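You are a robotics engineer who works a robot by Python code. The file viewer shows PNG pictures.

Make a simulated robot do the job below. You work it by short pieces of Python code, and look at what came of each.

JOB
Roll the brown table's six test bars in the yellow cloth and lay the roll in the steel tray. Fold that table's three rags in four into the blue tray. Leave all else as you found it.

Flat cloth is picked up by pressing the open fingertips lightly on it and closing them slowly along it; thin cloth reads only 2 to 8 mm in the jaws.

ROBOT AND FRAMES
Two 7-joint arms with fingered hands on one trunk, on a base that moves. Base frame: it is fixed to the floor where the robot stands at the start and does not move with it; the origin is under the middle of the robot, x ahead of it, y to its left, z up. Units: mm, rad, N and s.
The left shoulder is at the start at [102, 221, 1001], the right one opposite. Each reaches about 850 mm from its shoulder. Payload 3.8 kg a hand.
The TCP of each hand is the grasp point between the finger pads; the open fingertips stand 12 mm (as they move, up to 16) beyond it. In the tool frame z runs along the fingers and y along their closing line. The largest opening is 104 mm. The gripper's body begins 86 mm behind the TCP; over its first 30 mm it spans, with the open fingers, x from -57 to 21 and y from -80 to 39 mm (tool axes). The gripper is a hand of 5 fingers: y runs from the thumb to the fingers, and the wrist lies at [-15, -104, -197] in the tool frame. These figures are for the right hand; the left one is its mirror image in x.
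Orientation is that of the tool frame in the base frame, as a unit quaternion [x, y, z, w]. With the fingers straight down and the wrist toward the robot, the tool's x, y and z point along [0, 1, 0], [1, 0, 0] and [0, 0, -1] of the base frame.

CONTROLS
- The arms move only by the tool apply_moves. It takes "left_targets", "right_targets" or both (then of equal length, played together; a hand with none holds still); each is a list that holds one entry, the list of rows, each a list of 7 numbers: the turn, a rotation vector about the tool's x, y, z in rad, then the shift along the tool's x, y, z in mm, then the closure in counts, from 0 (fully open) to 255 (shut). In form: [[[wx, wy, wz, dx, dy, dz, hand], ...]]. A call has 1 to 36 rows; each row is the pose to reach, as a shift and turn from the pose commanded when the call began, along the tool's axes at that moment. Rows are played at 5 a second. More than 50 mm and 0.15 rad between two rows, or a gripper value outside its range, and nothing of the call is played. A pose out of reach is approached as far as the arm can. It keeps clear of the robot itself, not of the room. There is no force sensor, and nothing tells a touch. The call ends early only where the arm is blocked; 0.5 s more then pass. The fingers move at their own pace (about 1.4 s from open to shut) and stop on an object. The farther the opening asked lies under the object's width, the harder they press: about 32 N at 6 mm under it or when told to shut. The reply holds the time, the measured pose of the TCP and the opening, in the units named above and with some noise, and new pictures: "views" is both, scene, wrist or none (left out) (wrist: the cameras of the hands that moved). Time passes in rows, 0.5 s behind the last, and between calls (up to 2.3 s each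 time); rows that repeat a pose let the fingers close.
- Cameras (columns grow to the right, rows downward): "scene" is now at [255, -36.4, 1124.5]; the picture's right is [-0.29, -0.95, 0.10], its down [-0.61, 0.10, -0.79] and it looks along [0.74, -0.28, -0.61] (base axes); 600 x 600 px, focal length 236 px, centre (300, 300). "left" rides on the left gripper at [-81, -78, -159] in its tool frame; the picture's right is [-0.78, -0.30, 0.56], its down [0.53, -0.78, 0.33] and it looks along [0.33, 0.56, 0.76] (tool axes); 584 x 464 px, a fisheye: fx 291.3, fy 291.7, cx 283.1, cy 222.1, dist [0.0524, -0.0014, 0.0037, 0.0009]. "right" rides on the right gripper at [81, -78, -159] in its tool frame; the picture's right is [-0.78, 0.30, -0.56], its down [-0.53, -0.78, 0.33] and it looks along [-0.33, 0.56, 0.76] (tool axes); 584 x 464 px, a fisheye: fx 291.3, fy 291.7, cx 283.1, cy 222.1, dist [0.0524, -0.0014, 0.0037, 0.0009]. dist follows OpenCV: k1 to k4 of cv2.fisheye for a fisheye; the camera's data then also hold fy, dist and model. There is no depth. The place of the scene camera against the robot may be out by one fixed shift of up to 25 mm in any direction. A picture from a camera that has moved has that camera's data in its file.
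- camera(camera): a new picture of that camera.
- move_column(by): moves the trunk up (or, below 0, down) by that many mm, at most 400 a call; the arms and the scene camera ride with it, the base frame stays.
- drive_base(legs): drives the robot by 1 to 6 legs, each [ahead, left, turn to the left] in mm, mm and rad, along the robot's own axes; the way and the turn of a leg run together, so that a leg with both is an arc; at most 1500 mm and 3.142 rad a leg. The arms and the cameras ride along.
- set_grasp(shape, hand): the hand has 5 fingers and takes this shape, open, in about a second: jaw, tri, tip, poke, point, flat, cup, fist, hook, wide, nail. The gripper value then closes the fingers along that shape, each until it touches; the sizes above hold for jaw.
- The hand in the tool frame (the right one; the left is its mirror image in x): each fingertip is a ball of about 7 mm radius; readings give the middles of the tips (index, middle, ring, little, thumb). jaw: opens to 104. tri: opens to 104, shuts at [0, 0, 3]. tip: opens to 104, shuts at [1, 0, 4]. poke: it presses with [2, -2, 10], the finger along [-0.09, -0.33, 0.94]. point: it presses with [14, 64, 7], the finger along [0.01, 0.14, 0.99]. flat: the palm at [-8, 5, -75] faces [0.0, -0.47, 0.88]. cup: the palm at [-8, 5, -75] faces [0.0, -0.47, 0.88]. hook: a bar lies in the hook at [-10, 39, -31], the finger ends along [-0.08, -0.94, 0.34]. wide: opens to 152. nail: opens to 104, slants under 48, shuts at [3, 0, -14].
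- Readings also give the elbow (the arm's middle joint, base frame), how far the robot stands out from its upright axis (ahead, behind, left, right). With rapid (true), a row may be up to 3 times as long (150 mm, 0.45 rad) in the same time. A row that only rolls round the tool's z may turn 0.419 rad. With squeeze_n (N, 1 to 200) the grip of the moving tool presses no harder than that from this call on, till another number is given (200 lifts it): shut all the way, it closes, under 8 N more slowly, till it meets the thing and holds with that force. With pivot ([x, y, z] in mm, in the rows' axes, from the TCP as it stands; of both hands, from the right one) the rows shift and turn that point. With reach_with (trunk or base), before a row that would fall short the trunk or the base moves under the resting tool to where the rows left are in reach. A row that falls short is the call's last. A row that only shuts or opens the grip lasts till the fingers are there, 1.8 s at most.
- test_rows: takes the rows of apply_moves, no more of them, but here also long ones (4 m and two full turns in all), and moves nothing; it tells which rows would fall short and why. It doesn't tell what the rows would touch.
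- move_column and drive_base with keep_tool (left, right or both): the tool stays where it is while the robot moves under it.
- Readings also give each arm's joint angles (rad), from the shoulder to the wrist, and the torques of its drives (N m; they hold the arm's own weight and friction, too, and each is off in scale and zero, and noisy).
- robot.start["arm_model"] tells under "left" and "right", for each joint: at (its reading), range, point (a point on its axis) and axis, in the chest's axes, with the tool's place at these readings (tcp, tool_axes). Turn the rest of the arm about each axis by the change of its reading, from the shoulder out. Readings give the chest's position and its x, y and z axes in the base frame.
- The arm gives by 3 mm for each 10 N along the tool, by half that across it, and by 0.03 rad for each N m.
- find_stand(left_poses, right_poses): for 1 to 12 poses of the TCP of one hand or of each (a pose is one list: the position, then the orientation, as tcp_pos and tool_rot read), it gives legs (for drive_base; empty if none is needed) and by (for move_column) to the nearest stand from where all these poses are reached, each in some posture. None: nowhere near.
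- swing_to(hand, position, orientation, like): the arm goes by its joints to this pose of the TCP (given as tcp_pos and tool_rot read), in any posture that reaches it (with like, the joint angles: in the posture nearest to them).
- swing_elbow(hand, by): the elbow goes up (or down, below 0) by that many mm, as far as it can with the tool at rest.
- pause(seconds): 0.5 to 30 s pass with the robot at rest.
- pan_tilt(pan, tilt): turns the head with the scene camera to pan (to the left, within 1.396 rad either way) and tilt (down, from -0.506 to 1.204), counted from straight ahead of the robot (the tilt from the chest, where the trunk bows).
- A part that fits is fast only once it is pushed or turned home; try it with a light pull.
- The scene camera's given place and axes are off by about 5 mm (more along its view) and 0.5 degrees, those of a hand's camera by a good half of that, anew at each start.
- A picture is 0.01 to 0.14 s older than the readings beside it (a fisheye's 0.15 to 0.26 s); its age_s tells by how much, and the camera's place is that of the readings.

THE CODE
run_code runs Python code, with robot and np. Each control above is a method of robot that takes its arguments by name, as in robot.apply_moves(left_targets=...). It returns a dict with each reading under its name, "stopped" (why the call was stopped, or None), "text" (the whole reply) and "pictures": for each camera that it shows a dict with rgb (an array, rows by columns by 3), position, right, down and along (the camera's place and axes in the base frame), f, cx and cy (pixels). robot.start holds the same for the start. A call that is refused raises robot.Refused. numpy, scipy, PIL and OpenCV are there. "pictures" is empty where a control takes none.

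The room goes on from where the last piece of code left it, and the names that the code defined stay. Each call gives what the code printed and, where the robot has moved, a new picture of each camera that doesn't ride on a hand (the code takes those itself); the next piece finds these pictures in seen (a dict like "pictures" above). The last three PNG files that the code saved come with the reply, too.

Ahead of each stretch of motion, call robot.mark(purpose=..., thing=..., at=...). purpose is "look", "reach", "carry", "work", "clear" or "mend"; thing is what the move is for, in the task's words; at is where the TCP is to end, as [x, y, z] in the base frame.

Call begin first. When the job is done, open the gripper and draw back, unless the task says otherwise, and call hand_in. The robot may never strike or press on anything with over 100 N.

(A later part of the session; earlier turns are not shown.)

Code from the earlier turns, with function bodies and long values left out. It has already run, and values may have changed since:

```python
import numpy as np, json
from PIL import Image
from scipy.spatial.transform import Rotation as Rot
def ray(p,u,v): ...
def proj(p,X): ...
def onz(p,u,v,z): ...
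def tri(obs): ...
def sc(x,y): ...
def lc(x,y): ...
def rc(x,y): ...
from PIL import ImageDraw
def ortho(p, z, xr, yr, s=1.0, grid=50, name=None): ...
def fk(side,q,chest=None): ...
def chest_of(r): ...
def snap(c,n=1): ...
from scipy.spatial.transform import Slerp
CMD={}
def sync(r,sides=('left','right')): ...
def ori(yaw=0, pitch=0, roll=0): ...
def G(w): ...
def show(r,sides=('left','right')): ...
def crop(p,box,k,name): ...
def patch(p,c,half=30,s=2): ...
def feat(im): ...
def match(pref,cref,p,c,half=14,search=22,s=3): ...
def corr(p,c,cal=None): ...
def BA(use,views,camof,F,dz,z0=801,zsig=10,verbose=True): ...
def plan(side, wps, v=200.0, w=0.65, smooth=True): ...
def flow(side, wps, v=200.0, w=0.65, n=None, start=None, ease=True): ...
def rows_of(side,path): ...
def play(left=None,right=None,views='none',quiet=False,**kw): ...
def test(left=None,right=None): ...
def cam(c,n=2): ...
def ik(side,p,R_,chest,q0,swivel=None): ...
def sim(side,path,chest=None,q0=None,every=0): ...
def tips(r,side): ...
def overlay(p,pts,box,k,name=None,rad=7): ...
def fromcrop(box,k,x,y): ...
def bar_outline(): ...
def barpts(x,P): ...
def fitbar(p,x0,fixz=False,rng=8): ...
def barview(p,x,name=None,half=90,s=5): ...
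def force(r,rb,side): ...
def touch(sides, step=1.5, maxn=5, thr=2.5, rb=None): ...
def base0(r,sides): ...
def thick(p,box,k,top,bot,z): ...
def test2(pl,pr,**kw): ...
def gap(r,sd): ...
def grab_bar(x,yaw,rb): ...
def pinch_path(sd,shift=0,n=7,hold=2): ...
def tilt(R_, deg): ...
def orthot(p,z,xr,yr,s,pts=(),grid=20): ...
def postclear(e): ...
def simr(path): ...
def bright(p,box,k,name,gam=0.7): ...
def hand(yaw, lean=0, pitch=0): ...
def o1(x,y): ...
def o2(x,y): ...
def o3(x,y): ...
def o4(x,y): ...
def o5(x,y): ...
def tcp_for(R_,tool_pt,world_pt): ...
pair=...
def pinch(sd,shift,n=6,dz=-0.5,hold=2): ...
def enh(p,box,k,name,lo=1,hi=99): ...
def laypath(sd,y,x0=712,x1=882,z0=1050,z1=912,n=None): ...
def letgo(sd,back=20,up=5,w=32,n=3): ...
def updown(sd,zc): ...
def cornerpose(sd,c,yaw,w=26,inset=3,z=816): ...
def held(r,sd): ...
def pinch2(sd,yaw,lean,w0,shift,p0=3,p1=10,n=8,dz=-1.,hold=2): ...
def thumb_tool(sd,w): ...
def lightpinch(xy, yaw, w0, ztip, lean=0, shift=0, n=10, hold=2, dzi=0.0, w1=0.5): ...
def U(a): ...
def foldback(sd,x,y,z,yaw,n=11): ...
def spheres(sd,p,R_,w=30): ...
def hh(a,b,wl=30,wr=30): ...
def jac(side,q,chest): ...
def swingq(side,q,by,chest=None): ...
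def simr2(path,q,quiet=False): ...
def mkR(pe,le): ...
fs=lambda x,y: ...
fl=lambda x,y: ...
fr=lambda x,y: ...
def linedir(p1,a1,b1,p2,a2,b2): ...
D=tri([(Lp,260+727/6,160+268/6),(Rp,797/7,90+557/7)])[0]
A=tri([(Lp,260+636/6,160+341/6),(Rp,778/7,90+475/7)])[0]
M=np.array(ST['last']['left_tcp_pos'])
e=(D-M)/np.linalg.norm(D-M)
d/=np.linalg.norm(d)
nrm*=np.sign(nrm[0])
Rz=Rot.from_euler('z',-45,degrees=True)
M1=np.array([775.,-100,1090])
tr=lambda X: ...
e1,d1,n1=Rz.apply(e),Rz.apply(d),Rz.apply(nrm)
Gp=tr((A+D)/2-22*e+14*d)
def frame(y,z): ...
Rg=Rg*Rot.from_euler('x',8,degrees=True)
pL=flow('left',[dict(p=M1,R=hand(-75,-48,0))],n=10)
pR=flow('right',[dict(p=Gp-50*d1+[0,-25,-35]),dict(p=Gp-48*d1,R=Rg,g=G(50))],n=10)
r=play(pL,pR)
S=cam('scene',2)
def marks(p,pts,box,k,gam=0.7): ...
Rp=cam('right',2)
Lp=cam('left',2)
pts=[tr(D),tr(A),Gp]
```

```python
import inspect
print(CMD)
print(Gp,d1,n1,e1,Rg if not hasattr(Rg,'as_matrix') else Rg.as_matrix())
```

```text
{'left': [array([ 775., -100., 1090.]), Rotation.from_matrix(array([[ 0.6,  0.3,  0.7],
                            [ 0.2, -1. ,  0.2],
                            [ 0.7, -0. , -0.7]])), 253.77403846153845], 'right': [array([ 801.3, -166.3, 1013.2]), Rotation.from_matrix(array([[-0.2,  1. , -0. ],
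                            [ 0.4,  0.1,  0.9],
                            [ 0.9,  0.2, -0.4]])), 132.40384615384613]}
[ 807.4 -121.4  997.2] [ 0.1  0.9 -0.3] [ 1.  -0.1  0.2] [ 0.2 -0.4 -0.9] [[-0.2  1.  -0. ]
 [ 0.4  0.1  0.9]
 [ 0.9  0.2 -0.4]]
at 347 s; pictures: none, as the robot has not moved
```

```python
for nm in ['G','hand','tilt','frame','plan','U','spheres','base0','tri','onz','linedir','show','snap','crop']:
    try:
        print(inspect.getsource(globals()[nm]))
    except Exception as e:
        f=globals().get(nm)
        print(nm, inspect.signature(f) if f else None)
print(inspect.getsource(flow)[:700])
S=cam('scene',3); Lp=cam('left',3); Rp=cam('right',3)
Image.fromarray(S['rgb']).resize((1200,1200),Image.BICUBIC).save('a.png')
pair(Lp,Rp,'b.png',bl=(100,60,500,440),br=(80,60,480,440),k=2)
```

```text
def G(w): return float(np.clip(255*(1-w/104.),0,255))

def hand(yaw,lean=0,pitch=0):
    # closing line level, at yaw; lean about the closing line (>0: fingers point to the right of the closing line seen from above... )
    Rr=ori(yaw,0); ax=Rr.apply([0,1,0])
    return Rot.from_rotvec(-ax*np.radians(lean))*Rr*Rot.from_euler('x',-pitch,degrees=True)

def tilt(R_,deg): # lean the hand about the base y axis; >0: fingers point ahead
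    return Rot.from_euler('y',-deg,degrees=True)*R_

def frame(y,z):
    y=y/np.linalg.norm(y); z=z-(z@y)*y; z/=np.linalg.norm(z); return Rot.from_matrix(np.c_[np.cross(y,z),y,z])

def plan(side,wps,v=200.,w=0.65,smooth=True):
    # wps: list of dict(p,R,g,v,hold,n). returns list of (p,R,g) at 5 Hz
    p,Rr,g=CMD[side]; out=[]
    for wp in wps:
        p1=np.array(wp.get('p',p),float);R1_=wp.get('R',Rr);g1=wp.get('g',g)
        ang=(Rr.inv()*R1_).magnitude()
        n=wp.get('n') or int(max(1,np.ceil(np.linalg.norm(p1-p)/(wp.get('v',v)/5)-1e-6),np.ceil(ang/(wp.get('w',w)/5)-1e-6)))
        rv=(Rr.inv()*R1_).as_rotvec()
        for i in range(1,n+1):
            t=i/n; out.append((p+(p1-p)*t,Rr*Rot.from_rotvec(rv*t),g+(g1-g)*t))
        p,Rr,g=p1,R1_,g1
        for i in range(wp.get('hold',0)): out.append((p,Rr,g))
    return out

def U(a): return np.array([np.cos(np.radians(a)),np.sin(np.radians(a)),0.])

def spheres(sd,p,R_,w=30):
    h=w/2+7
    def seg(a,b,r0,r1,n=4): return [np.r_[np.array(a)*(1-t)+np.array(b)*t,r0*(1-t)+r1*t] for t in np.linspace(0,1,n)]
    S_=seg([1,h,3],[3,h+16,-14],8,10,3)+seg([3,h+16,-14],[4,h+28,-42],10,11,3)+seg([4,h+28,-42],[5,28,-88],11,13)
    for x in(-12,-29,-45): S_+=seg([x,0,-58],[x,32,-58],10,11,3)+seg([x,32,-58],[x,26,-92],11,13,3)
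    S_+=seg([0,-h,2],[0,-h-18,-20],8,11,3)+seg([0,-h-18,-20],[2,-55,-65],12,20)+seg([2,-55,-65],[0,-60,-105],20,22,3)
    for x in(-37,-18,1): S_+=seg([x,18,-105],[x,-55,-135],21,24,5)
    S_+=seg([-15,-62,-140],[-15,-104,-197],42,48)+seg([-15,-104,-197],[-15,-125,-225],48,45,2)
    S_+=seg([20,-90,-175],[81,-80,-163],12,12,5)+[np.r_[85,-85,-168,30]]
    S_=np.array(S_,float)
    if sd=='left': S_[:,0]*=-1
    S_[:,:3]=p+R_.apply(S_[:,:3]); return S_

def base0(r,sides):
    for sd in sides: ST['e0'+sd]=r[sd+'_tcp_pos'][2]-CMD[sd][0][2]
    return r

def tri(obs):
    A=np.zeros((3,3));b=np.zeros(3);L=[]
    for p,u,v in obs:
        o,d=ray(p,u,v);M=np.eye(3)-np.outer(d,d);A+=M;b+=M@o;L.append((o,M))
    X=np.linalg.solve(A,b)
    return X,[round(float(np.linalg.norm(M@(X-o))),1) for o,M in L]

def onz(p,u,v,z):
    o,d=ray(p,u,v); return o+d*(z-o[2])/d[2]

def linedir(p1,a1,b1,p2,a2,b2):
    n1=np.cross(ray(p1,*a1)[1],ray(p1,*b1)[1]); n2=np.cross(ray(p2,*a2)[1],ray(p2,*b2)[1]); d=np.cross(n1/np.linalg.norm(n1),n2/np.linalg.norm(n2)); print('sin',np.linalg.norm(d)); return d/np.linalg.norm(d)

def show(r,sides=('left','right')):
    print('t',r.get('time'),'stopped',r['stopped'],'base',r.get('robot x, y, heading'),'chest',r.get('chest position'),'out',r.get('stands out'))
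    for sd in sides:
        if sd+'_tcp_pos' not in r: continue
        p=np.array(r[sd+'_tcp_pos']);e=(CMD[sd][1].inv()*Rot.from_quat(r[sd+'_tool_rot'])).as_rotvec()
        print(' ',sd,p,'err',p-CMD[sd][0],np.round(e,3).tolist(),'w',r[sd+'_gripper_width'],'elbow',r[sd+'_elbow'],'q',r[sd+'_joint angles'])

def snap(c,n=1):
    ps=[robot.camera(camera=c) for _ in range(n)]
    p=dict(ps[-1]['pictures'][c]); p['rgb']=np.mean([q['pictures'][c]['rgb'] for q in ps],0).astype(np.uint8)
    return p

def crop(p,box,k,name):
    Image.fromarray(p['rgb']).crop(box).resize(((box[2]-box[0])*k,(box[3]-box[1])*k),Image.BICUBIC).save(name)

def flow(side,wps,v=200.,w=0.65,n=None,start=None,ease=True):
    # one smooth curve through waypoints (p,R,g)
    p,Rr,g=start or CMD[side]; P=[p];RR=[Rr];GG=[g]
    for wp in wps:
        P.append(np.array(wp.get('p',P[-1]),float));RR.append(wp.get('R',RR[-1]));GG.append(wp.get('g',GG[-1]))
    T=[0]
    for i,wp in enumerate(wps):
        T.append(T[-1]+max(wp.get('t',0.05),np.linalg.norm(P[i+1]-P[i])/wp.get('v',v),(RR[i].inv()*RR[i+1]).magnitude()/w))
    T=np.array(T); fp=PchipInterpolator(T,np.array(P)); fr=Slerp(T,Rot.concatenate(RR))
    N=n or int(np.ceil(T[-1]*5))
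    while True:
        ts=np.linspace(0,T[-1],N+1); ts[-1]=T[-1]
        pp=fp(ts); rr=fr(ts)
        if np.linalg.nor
at 347 s; pictures: a.png, b.png
```

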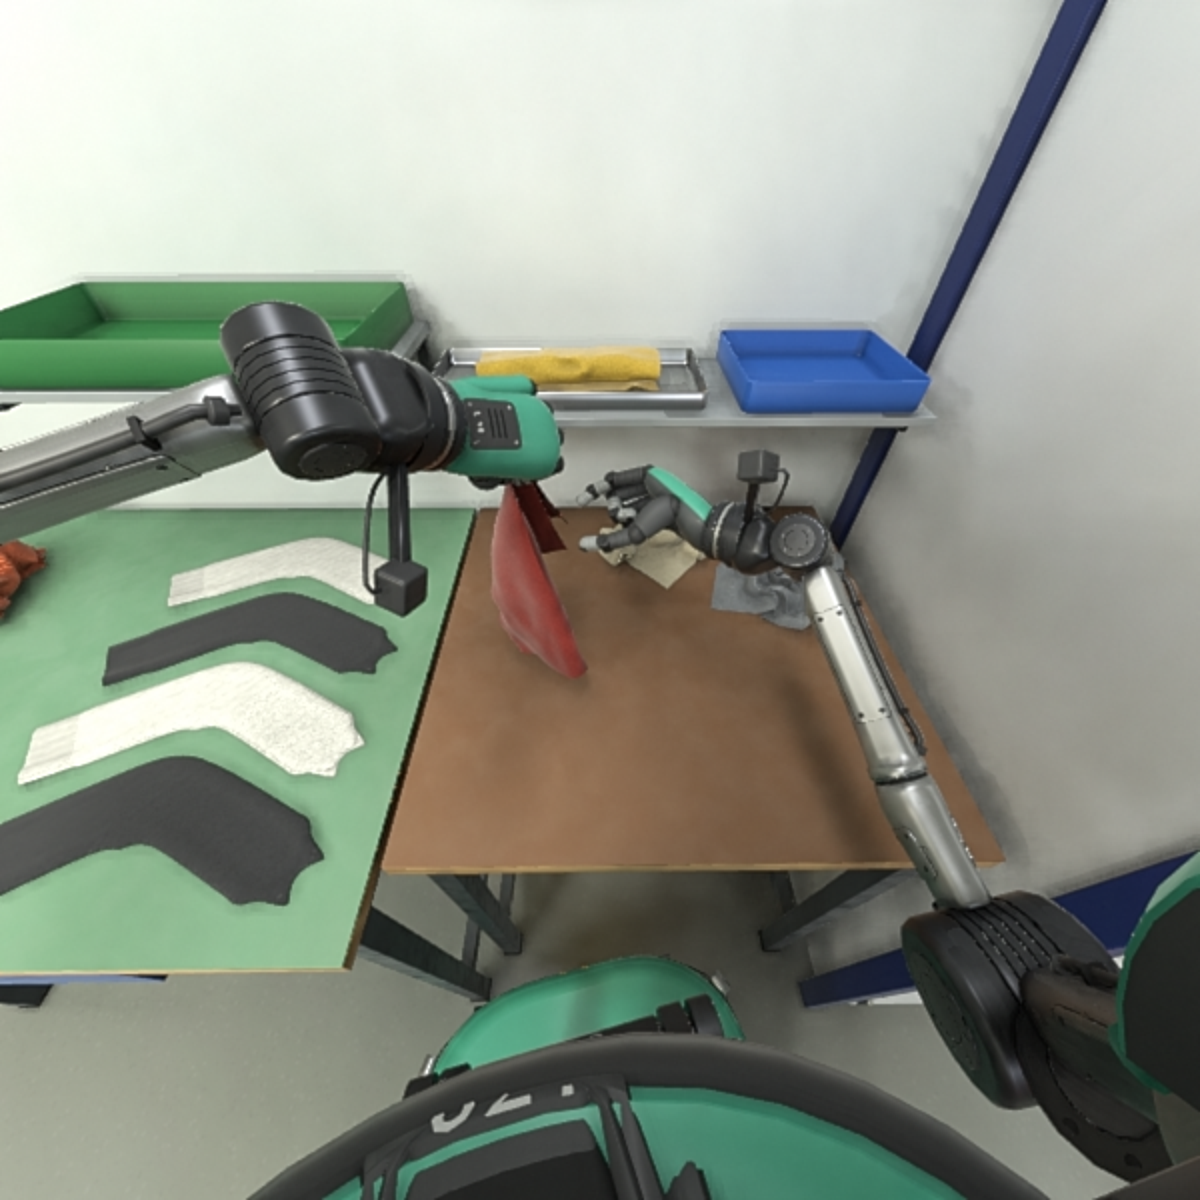

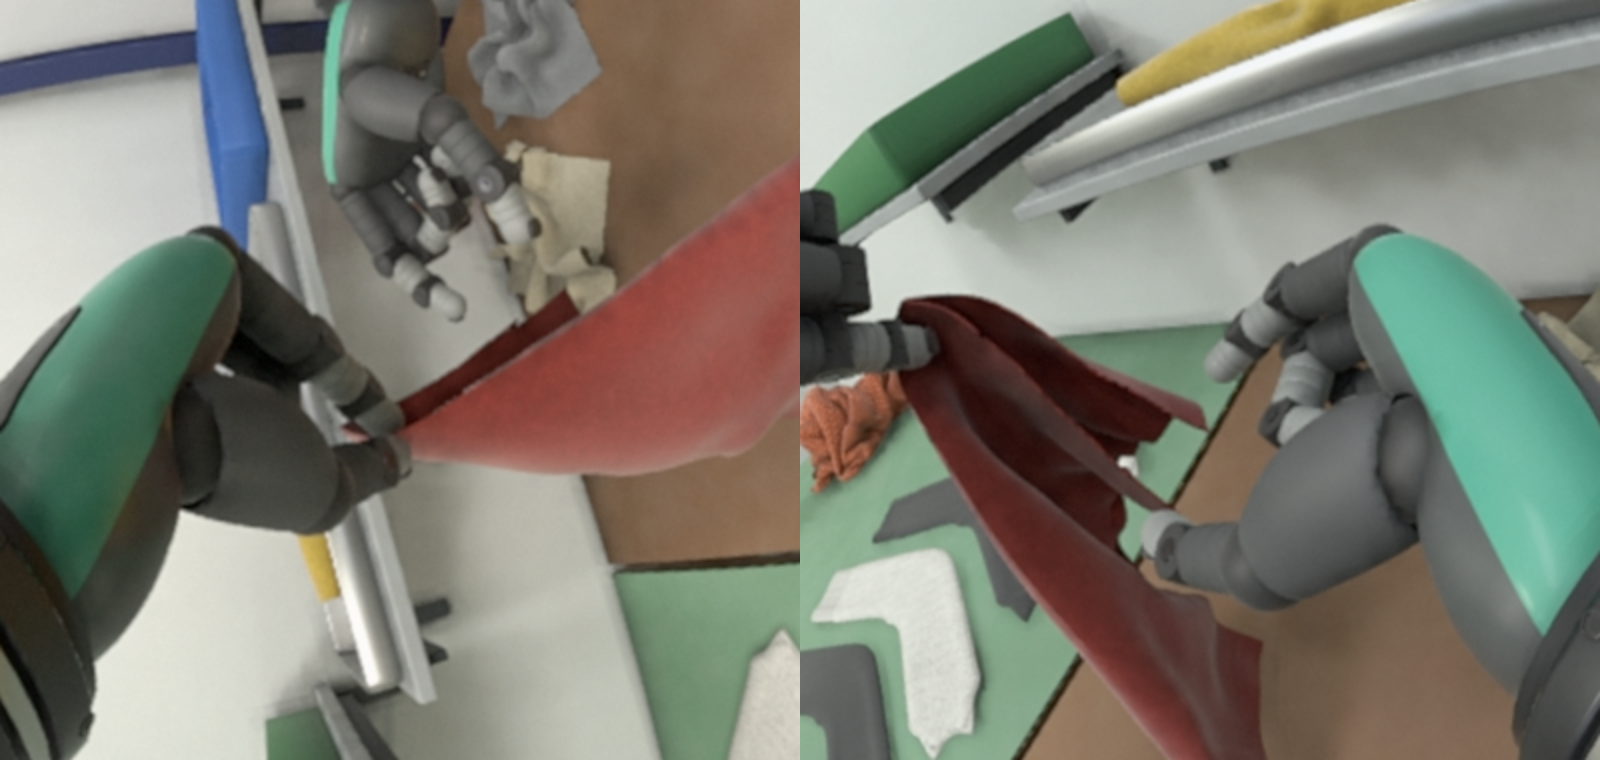

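```python
np.set_printoptions(precision=2,suppress=True)
print(CMD['right'][0],Gp,d1,n1,e1, Rg.as_matrix())
w=58
ti=Gp+Rg.apply([1,w/2+7,3]); tt=Gp+Rg.apply([0,-w/2-7,2])
pts=[Gp,ti,tt,[796,-143,979],[825,-142,986]]
a=marks(Rp,pts,(150,160,350,360),5); b=marks(S,pts,(225,215,325,315),10); c=marks(Lp,pts,(250,150,450,350),5)
Image.fromarray(np.hstack([a,b])).save('a.png'); Image.fromarray(c).save('b.png')
```

```text
[ 801.31 -166.3  1013.18] [ 807.43 -121.44  997.24] [ 0.13  0.93 -0.33] [ 0.97 -0.05  0.22] [ 0.19 -0.35 -0.92] [[-0.19  0.98 -0.01]
 [ 0.35  0.08  0.93]
 [ 0.92  0.17 -0.36]]
at 347 s; pictures: a.png, b.png
```

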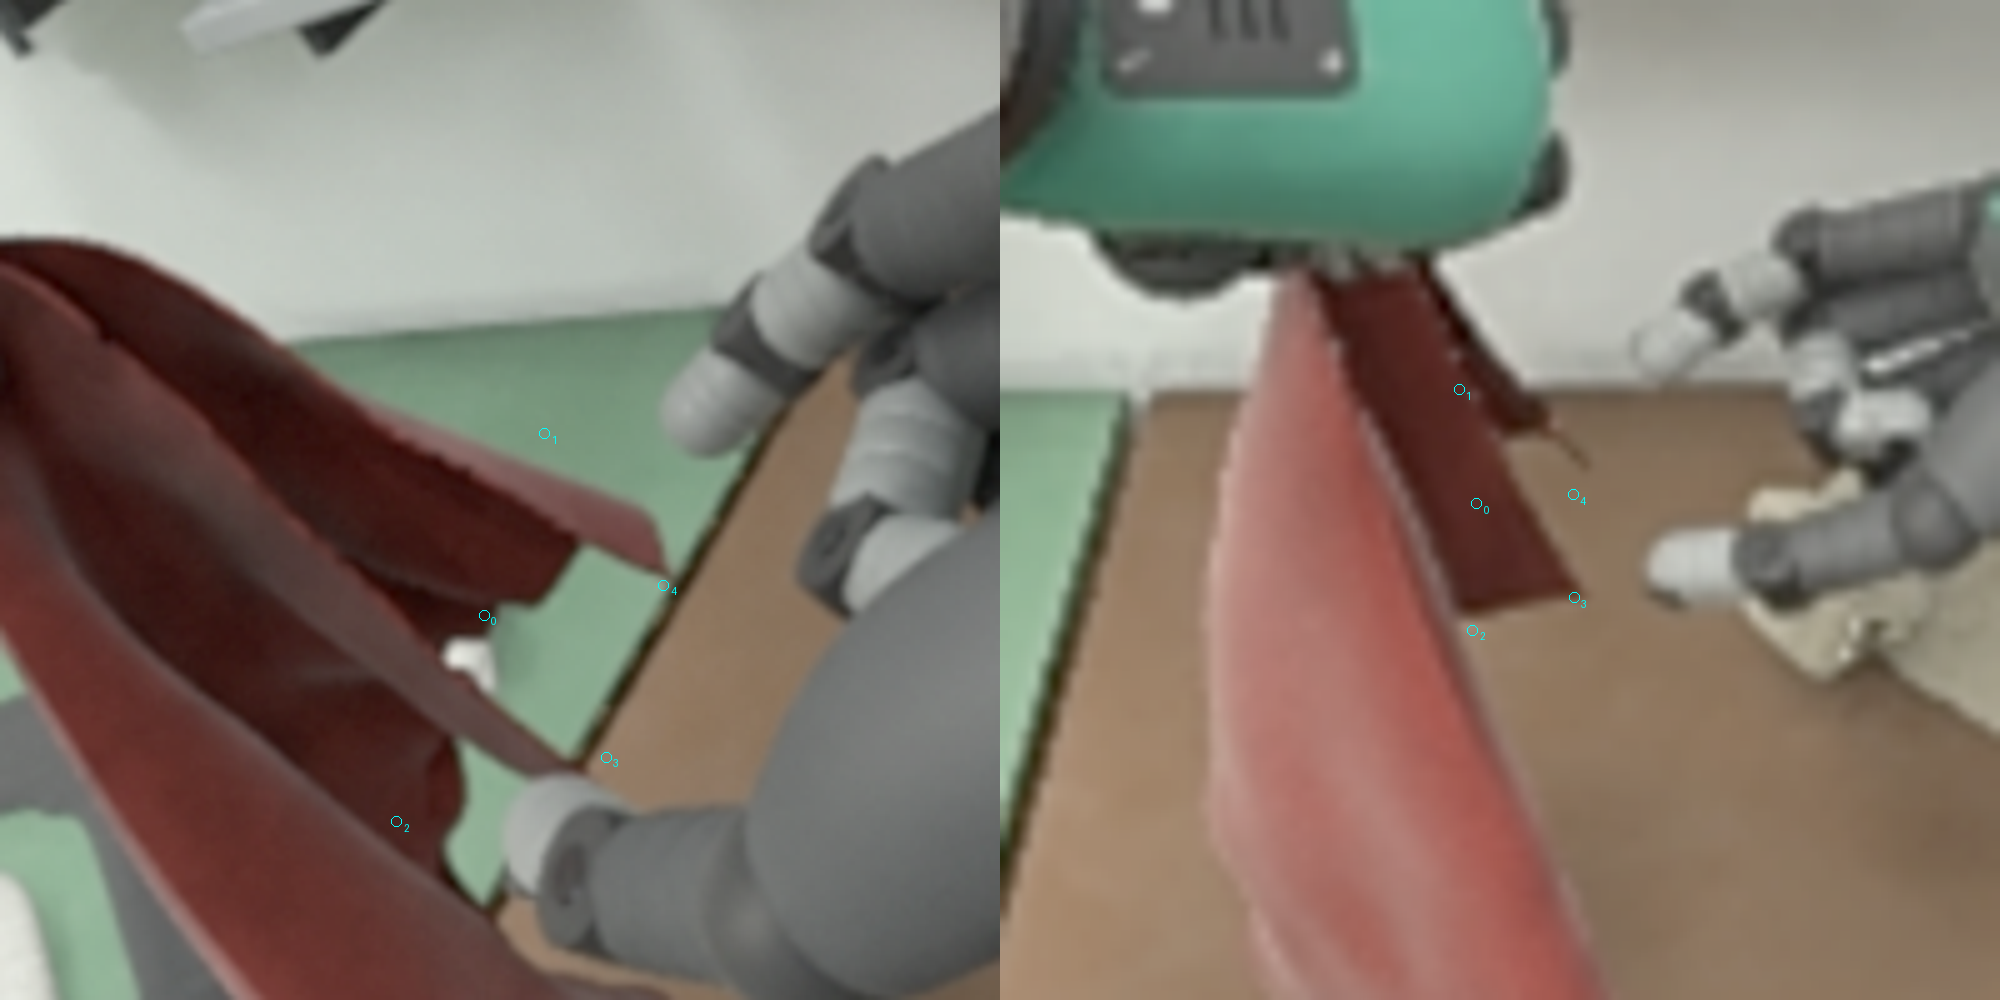

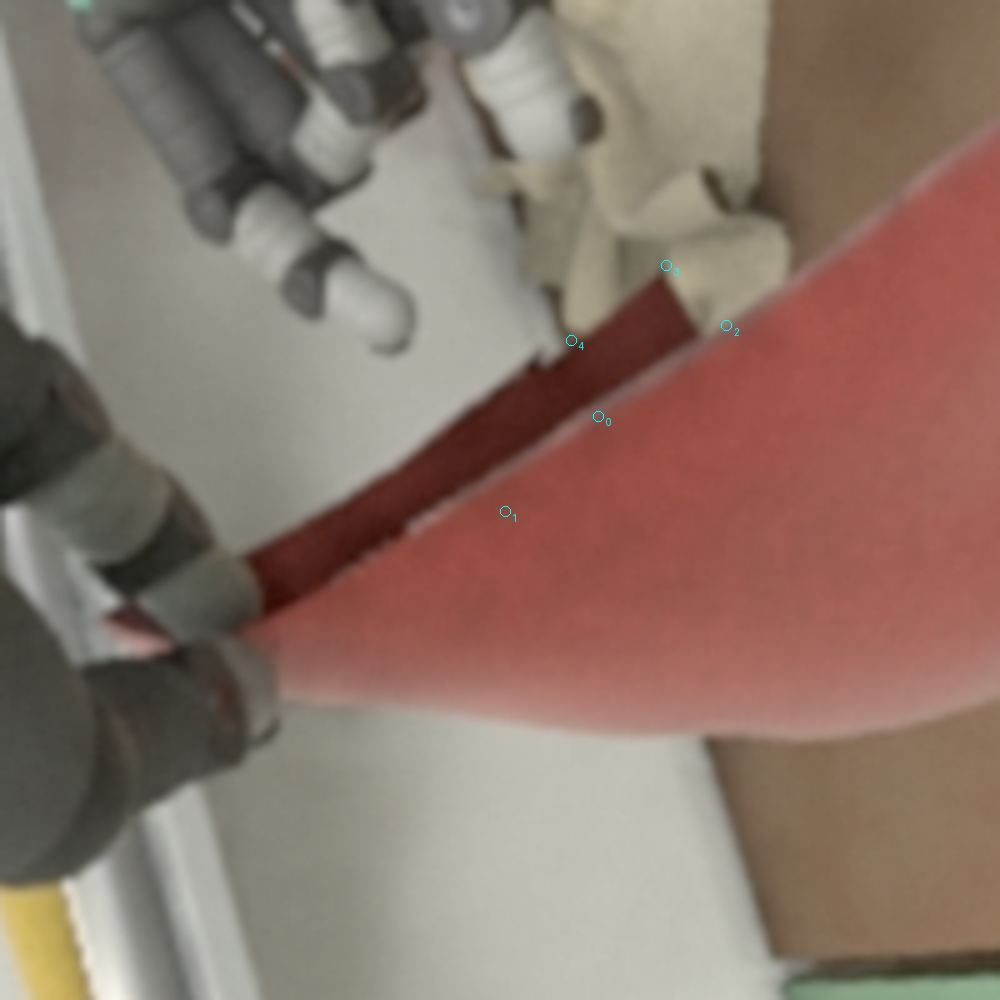

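```python
Gp2=Gp+n1*2
robot.mark(purpose='reach',thing='red rag, two free corners',at=Gp2.tolist())
p0=CMD['right'][0]
path=flow('right',[dict(p=p0*0.55+Gp2*0.45,g=G(57),t=0.4),dict(p=Gp2,g=G(56),t=0.5)],v=90)
print(hh(CMD['left'],path[-1],1,56)); simr(path)
r=play(right=path)
S=cam('scene',3); Lp=cam('left',3); Rp=cam('right',3)
T=tips(r,'right'); pts=[Gp2,T[0],T[4]]
a=marks(Rp,pts,(170,160,370,360),5); b=marks(S,pts,(225,215,325,315),10); c=marks(Lp,pts,(250,150,450,350),5)
Image.fromarray(np.hstack([a,b])).save('a.png'); Image.fromarray(c).save('b.png')
```

```text
(70, 9, 64, 1079, 967)
post clearance of the elbow centre 191 at [ 402.26 -433.16  946.44] end elbow [ 409.28 -412.77  945.81] q [0.23, 0.15, -0.08, 1.79, 1.06, -0.82, 0.37] err 0.0
t 348.5 stopped None base [253.9, -176.7, 0.202] chest [244.3, -178.4, 1229.8] out [600.0, 360.0, 440.0, 340.0]
  right [ 810.  -121.9  995.8] err [ 0.63 -0.36 -1.89] [0.0, -0.003, 0.0] w 55.3 elbow [413.1, -427.8, 950.0] q [0.23, 0.208, -0.12, 1.789, 1.091, -0.773, 0.398]
at 349 s; pictures: scene, a.png, b.png
```

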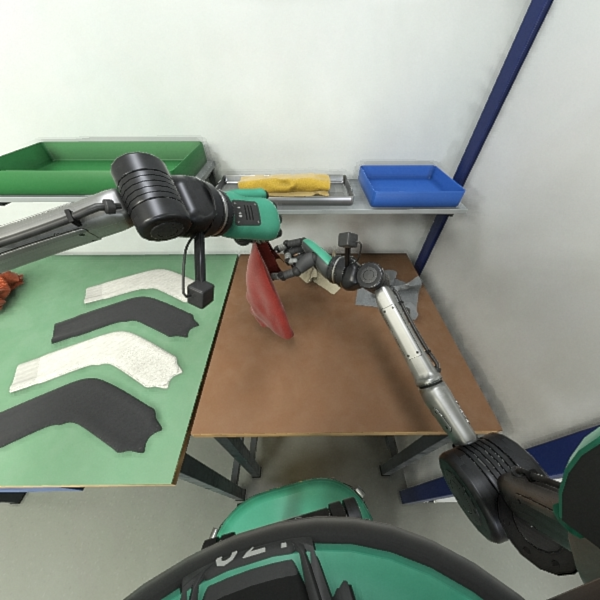

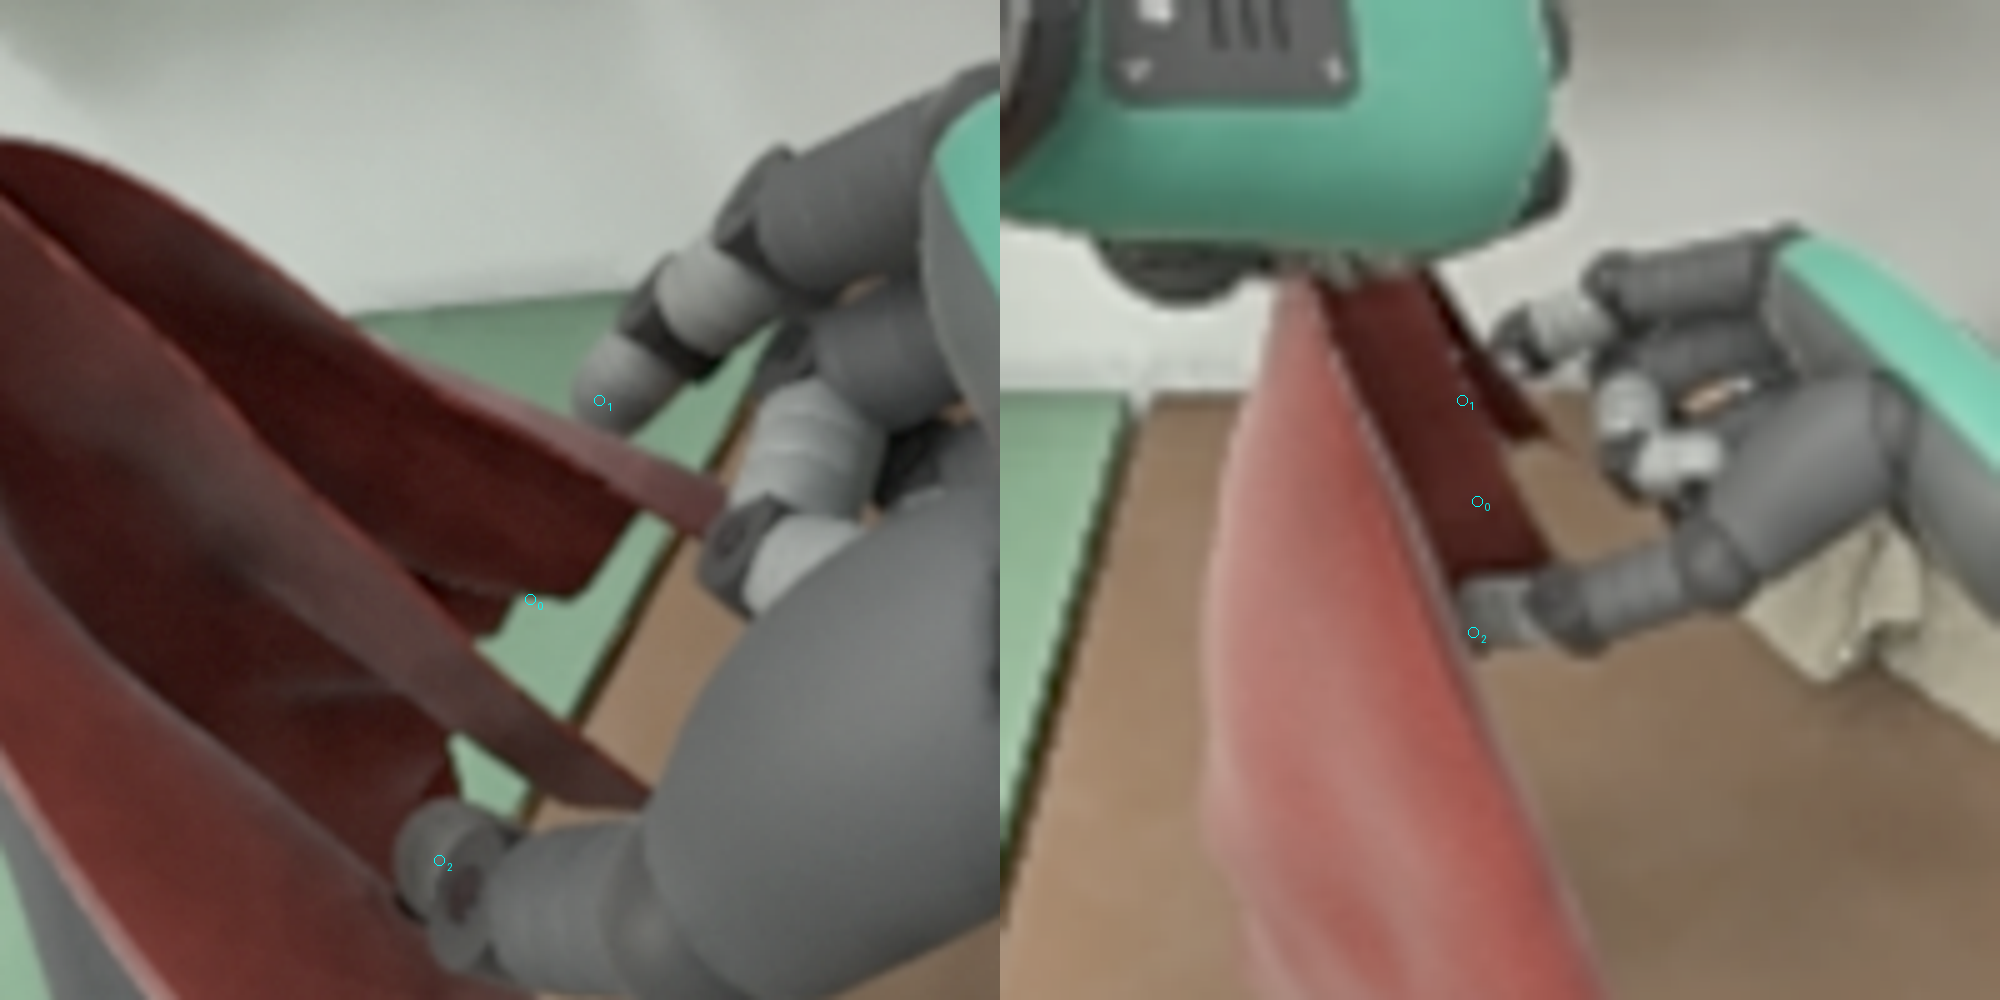

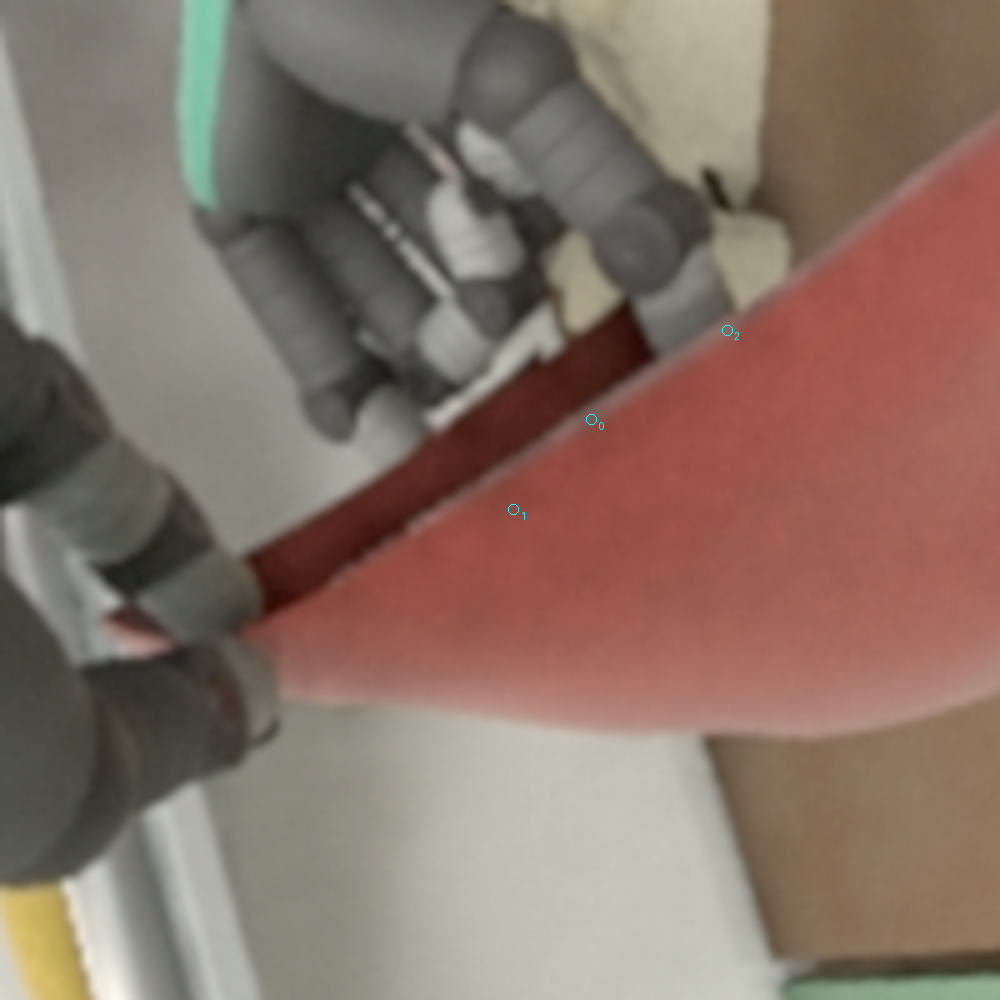

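```python
robot.mark(purpose='reach',thing='red rag, two free corners',at=(Gp2+d1*2).tolist())
path=plan('right',[dict(p=Gp2+d1*2,g=G(0.5),n=6,hold=1)])
r=play(right=path,squeeze_n=12)
print(held(r,'right'),held(r,'left'))
S=cam('scene',3); Lp=cam('left',3); Rp=cam('right',3)
T=tips(r,'right'); pts=[T[0],T[4]]
a=marks(Rp,pts,(170,160,370,360),5); b=marks(S,pts,(225,215,325,315),10); c=marks(Lp,pts,(250,150,450,350),5)
Image.fromarray(np.hstack([a,b])).save('a.png'); Image.fromarray(c).save('b.png')
```

```text
t 353.0 stopped None base [253.9, -176.8, 0.202] chest [244.4, -178.7, 1229.8] out [590.0, 360.0, 440.0, 340.0]
  right [ 810.6 -120.1  995.4] err [ 0.97 -0.43 -1.62] [-0.0, -0.004, 0.001] w 11.2 elbow [413.8, -426.9, 950.1] q [0.232, 0.204, -0.124, 1.785, 1.086, -0.77, 0.398]
14.7 14.9
at 355 s; pictures: scene, a.png, b.png
```

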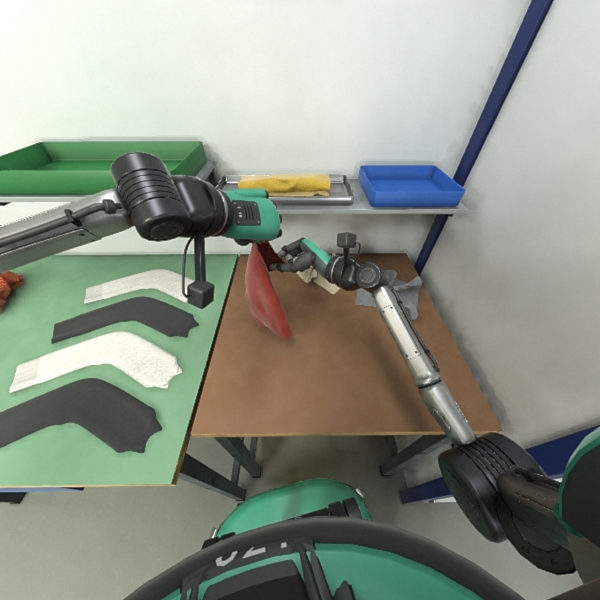

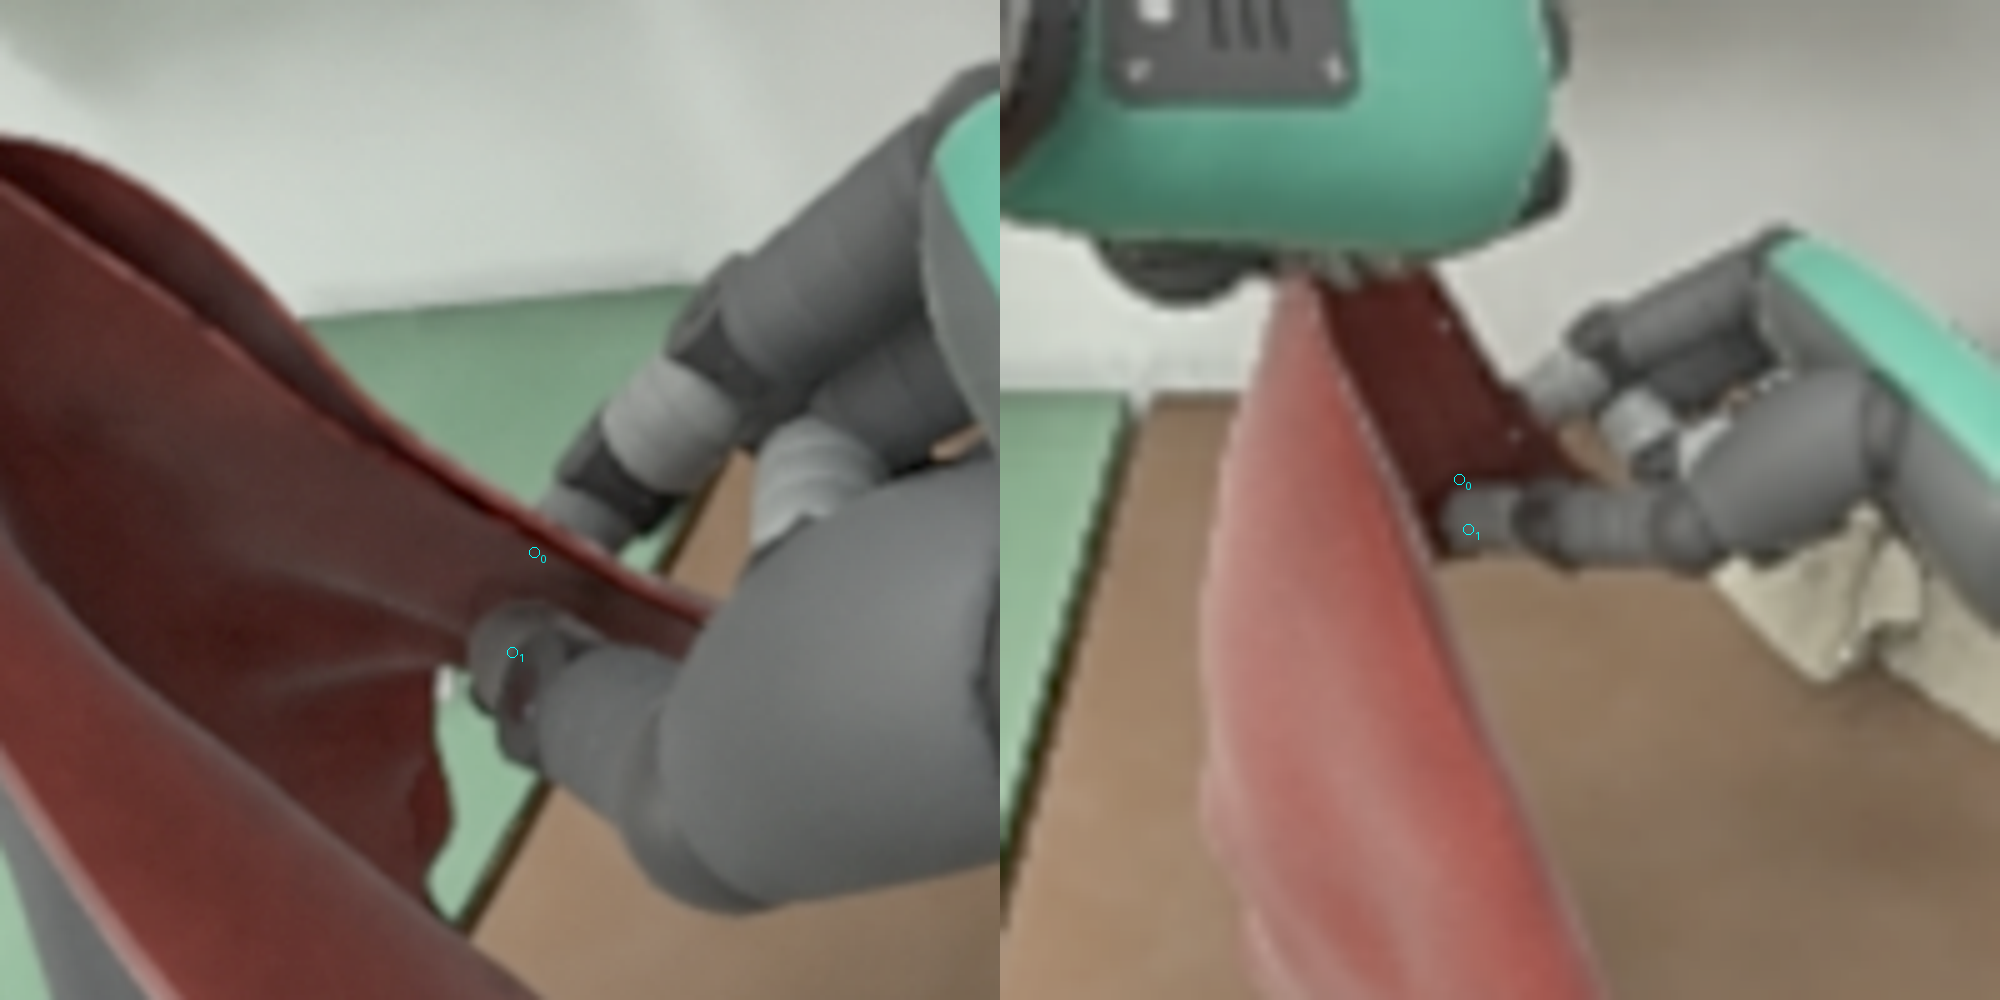

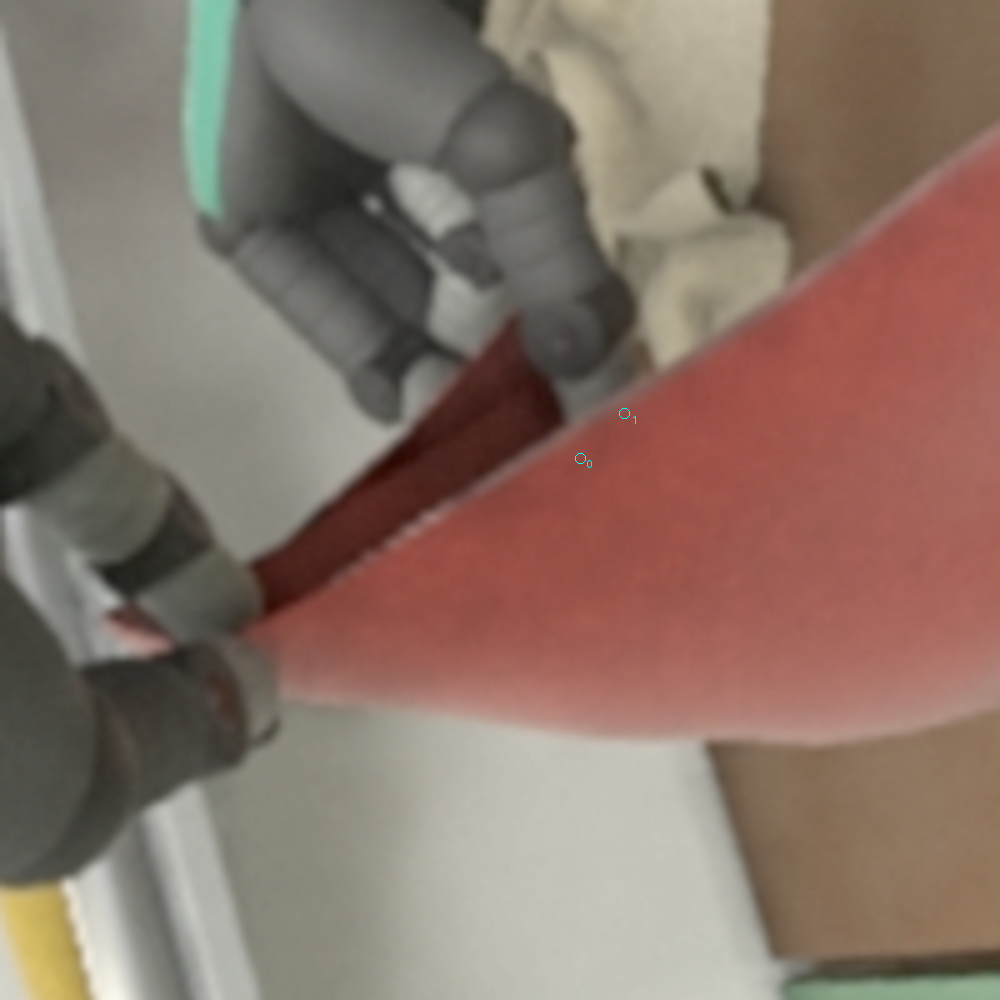

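```python
Cn,er=tri([(Lp,353,213),(S,285,263.2)]); print(Cn,er,'in right tool',CMD['right'][1].inv().apply(Cn-r['right_tcp_pos']))
def rx(R_,deg): return Rot.from_euler('x',deg,degrees=True)*R_   # >0: fingers swing to +y
PL0,RL0,_=CMD['left']; PR0,RR0,_=CMD['right']
def spread(PL1,RL1,RR1,d=101,n=14):
    pl=[];pr=[]; v0=PR0-PL0; r0=np.linalg.norm(v0); u0=v0/r0; u1=np.array([1.,0,0])
    ax=np.cross(u0,u1); ang=np.arccos(u0@u1); ax/=np.linalg.norm(ax)
    sl=Slerp([0,1],Rot.concatenate([RL0,RL1])); sr=Slerp([0,1],Rot.concatenate([RR0,RR1]))
    for t in np.linspace(0,1,n+1)[1:]:
        s=0.35*(3*t*t-2*t**3)+0.65*t
        p=PL0+(np.array(PL1)-PL0)*s
        pl.append((p,sl(s),CMD['left'][2])); pr.append((p+Rot.from_rotvec(ax*ang*s).apply(u0)*(r0+(d-r0)*s-4*np.sin(np.pi*s)),sr(s),CMD['right'][2]))
    return pl,pr
for yy in(-230,-180):
  for xx in (700,740):
    pl,pr=spread([xx,yy,1065],hand(-90,-58),hand(90,0))
    print(xx,yy,[hh(a,b,1,1)[0] for a,b in zip(pl,pr)])
    sim('left',pl); simr(pr)
test2(pl,pr)
```

```text
[ 821.84 -149.06  994.87] [2.4, 2.4] in right tool [-12.81   8.71 -26.93]
700 -230 [67, 65, 64, 62, 62, 61, 58, 58, 60, 63, 66, 71, 74, 78]
left end elbow [ 478.83  196.26 1149.31] wrist [ 540.64 -125.54 1182.27] q [1.34, 0.45, -1.47, 2.14, 0.45, -0.91, -0.2] worst 0.2 min-y elbow [ 478.83  196.26 1149.31]
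post clearance of the elbow centre 137 at [ 572.6  -484.86 1099.27] end elbow [ 572.6  -484.86 1099.27] q [1.01, 0.56, -0.47, 1.51, 1.39, -1.71, -0.75] err 0.0
740 -230 [67, 65, 64, 62, 62, 61, 58, 58, 60, 63, 66, 71, 74, 78]
left end elbow [ 485.17  188.39 1154.46] wrist [ 580.64 -125.57 1182.25] q [1.36, 0.41, -1.46, 2.0, 0.52, -0.82, -0.27] worst 0.2 min-y elbow [ 485.17  188.39 1154.46]
post clearance of the elbow centre 155 at [ 533.23 -467.17 1034.2 ] end elbow [ 589.08 -463.36 1118.84] q [1.12, 0.5, -0.51, 1.28, 1.36, -1.7, -0.87] err 0.0
700 -180 [67, 65, 64, 62, 62, 61, 58, 58, 60, 63, 66, 71, 74, 78]
left end elbow [ 447.59  239.08 1153.94] wrist [ 540.67  -75.55 1182.27] q [1.33, 0.63, -1.44, 2.23, 0.51, -0.83, -0.27] worst 0.2 min-y elbow [ 447.59  239.08 1153.94]
post clearance of the elbow centre 158 at [ 525.25 -463.79 1024.71] end elbow [ 584.05 -455.13 1102.58] q [1.06, 0.47, -0.54, 1.47, 1.34, -1.67, -0.7] err 0.0
740 -180 [67, 65, 64, 62, 62, 61, 58, 58, 60, 63, 66, 71, 74, 78]
left end elbow [ 457.92  229.11 1158.63] wrist [ 580.67  -75.58 1182.24] q [1.35, 0.58, -1.44, 2.08, 0.59, -0.75, -0.35] worst 0.1 min-y elbow [ 457.92  229.11 1158.63]
post clearance of the elbow centre 166 at [ 520.89 -455.65 1017.72] end elbow [ 597.64 -434.15 1123.42] q [1.16, 0.4, -0.57, 1.24, 1.32, -1.66, -0.82] err 0.0
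14 every row is in reach
at 355 s; pictures: scene
```

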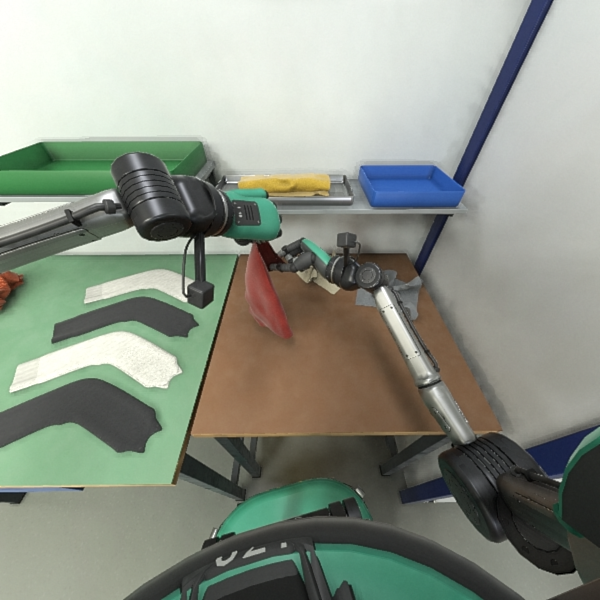

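```python
pl,pr=spread([712,-205,1066],hand(-90,-55),hand(90,0),d=102,n=14)
pr=[(p-np.array([0,0,6])*(i+1)/len(pr),R_,g) for i,(p,R_,g) in enumerate(pr)]
robot.mark(purpose='work',thing='red rag, second fold',at=pr[-1][0].tolist())
r=play(left=pl,right=pr)
print(held(r,'left'),held(r,'right'))
S=cam('scene',3); Lp=cam('left',3); Rp=cam('right',3)
crop(S,(200,130,450,380),4,'a.png')
pair(Lp,Rp,'b.png',bl=(84,0,584,464),br=(0,0,500,464),k=2)
```

```text
t 358.2 stopped None base [253.9, -176.7, 0.202] chest [244.4, -178.8, 1229.1] out [610.0, 360.0, 390.0, 420.0]
  left [ 713.  -205.  1066.1] err [1.  0.  0.1] [0.0, -0.004, -0.004] w 0.0 elbow [469.9, 215.1, 1160.9] q [1.374, 0.52, -1.445, 2.128, 0.595, -0.853, -0.265]
  right [ 814.9 -206.4 1058.4] err [ 0.9 -1.4 -1.6] [0.004, 0.002, -0.0] w 9.7 elbow [582.0, -463.8, 1102.8] q [1.054, 0.494, -0.513, 1.419, 1.351, -1.686, -0.768]
14.9 14.1
at 359 s; pictures: scene, a.png, b.png
```

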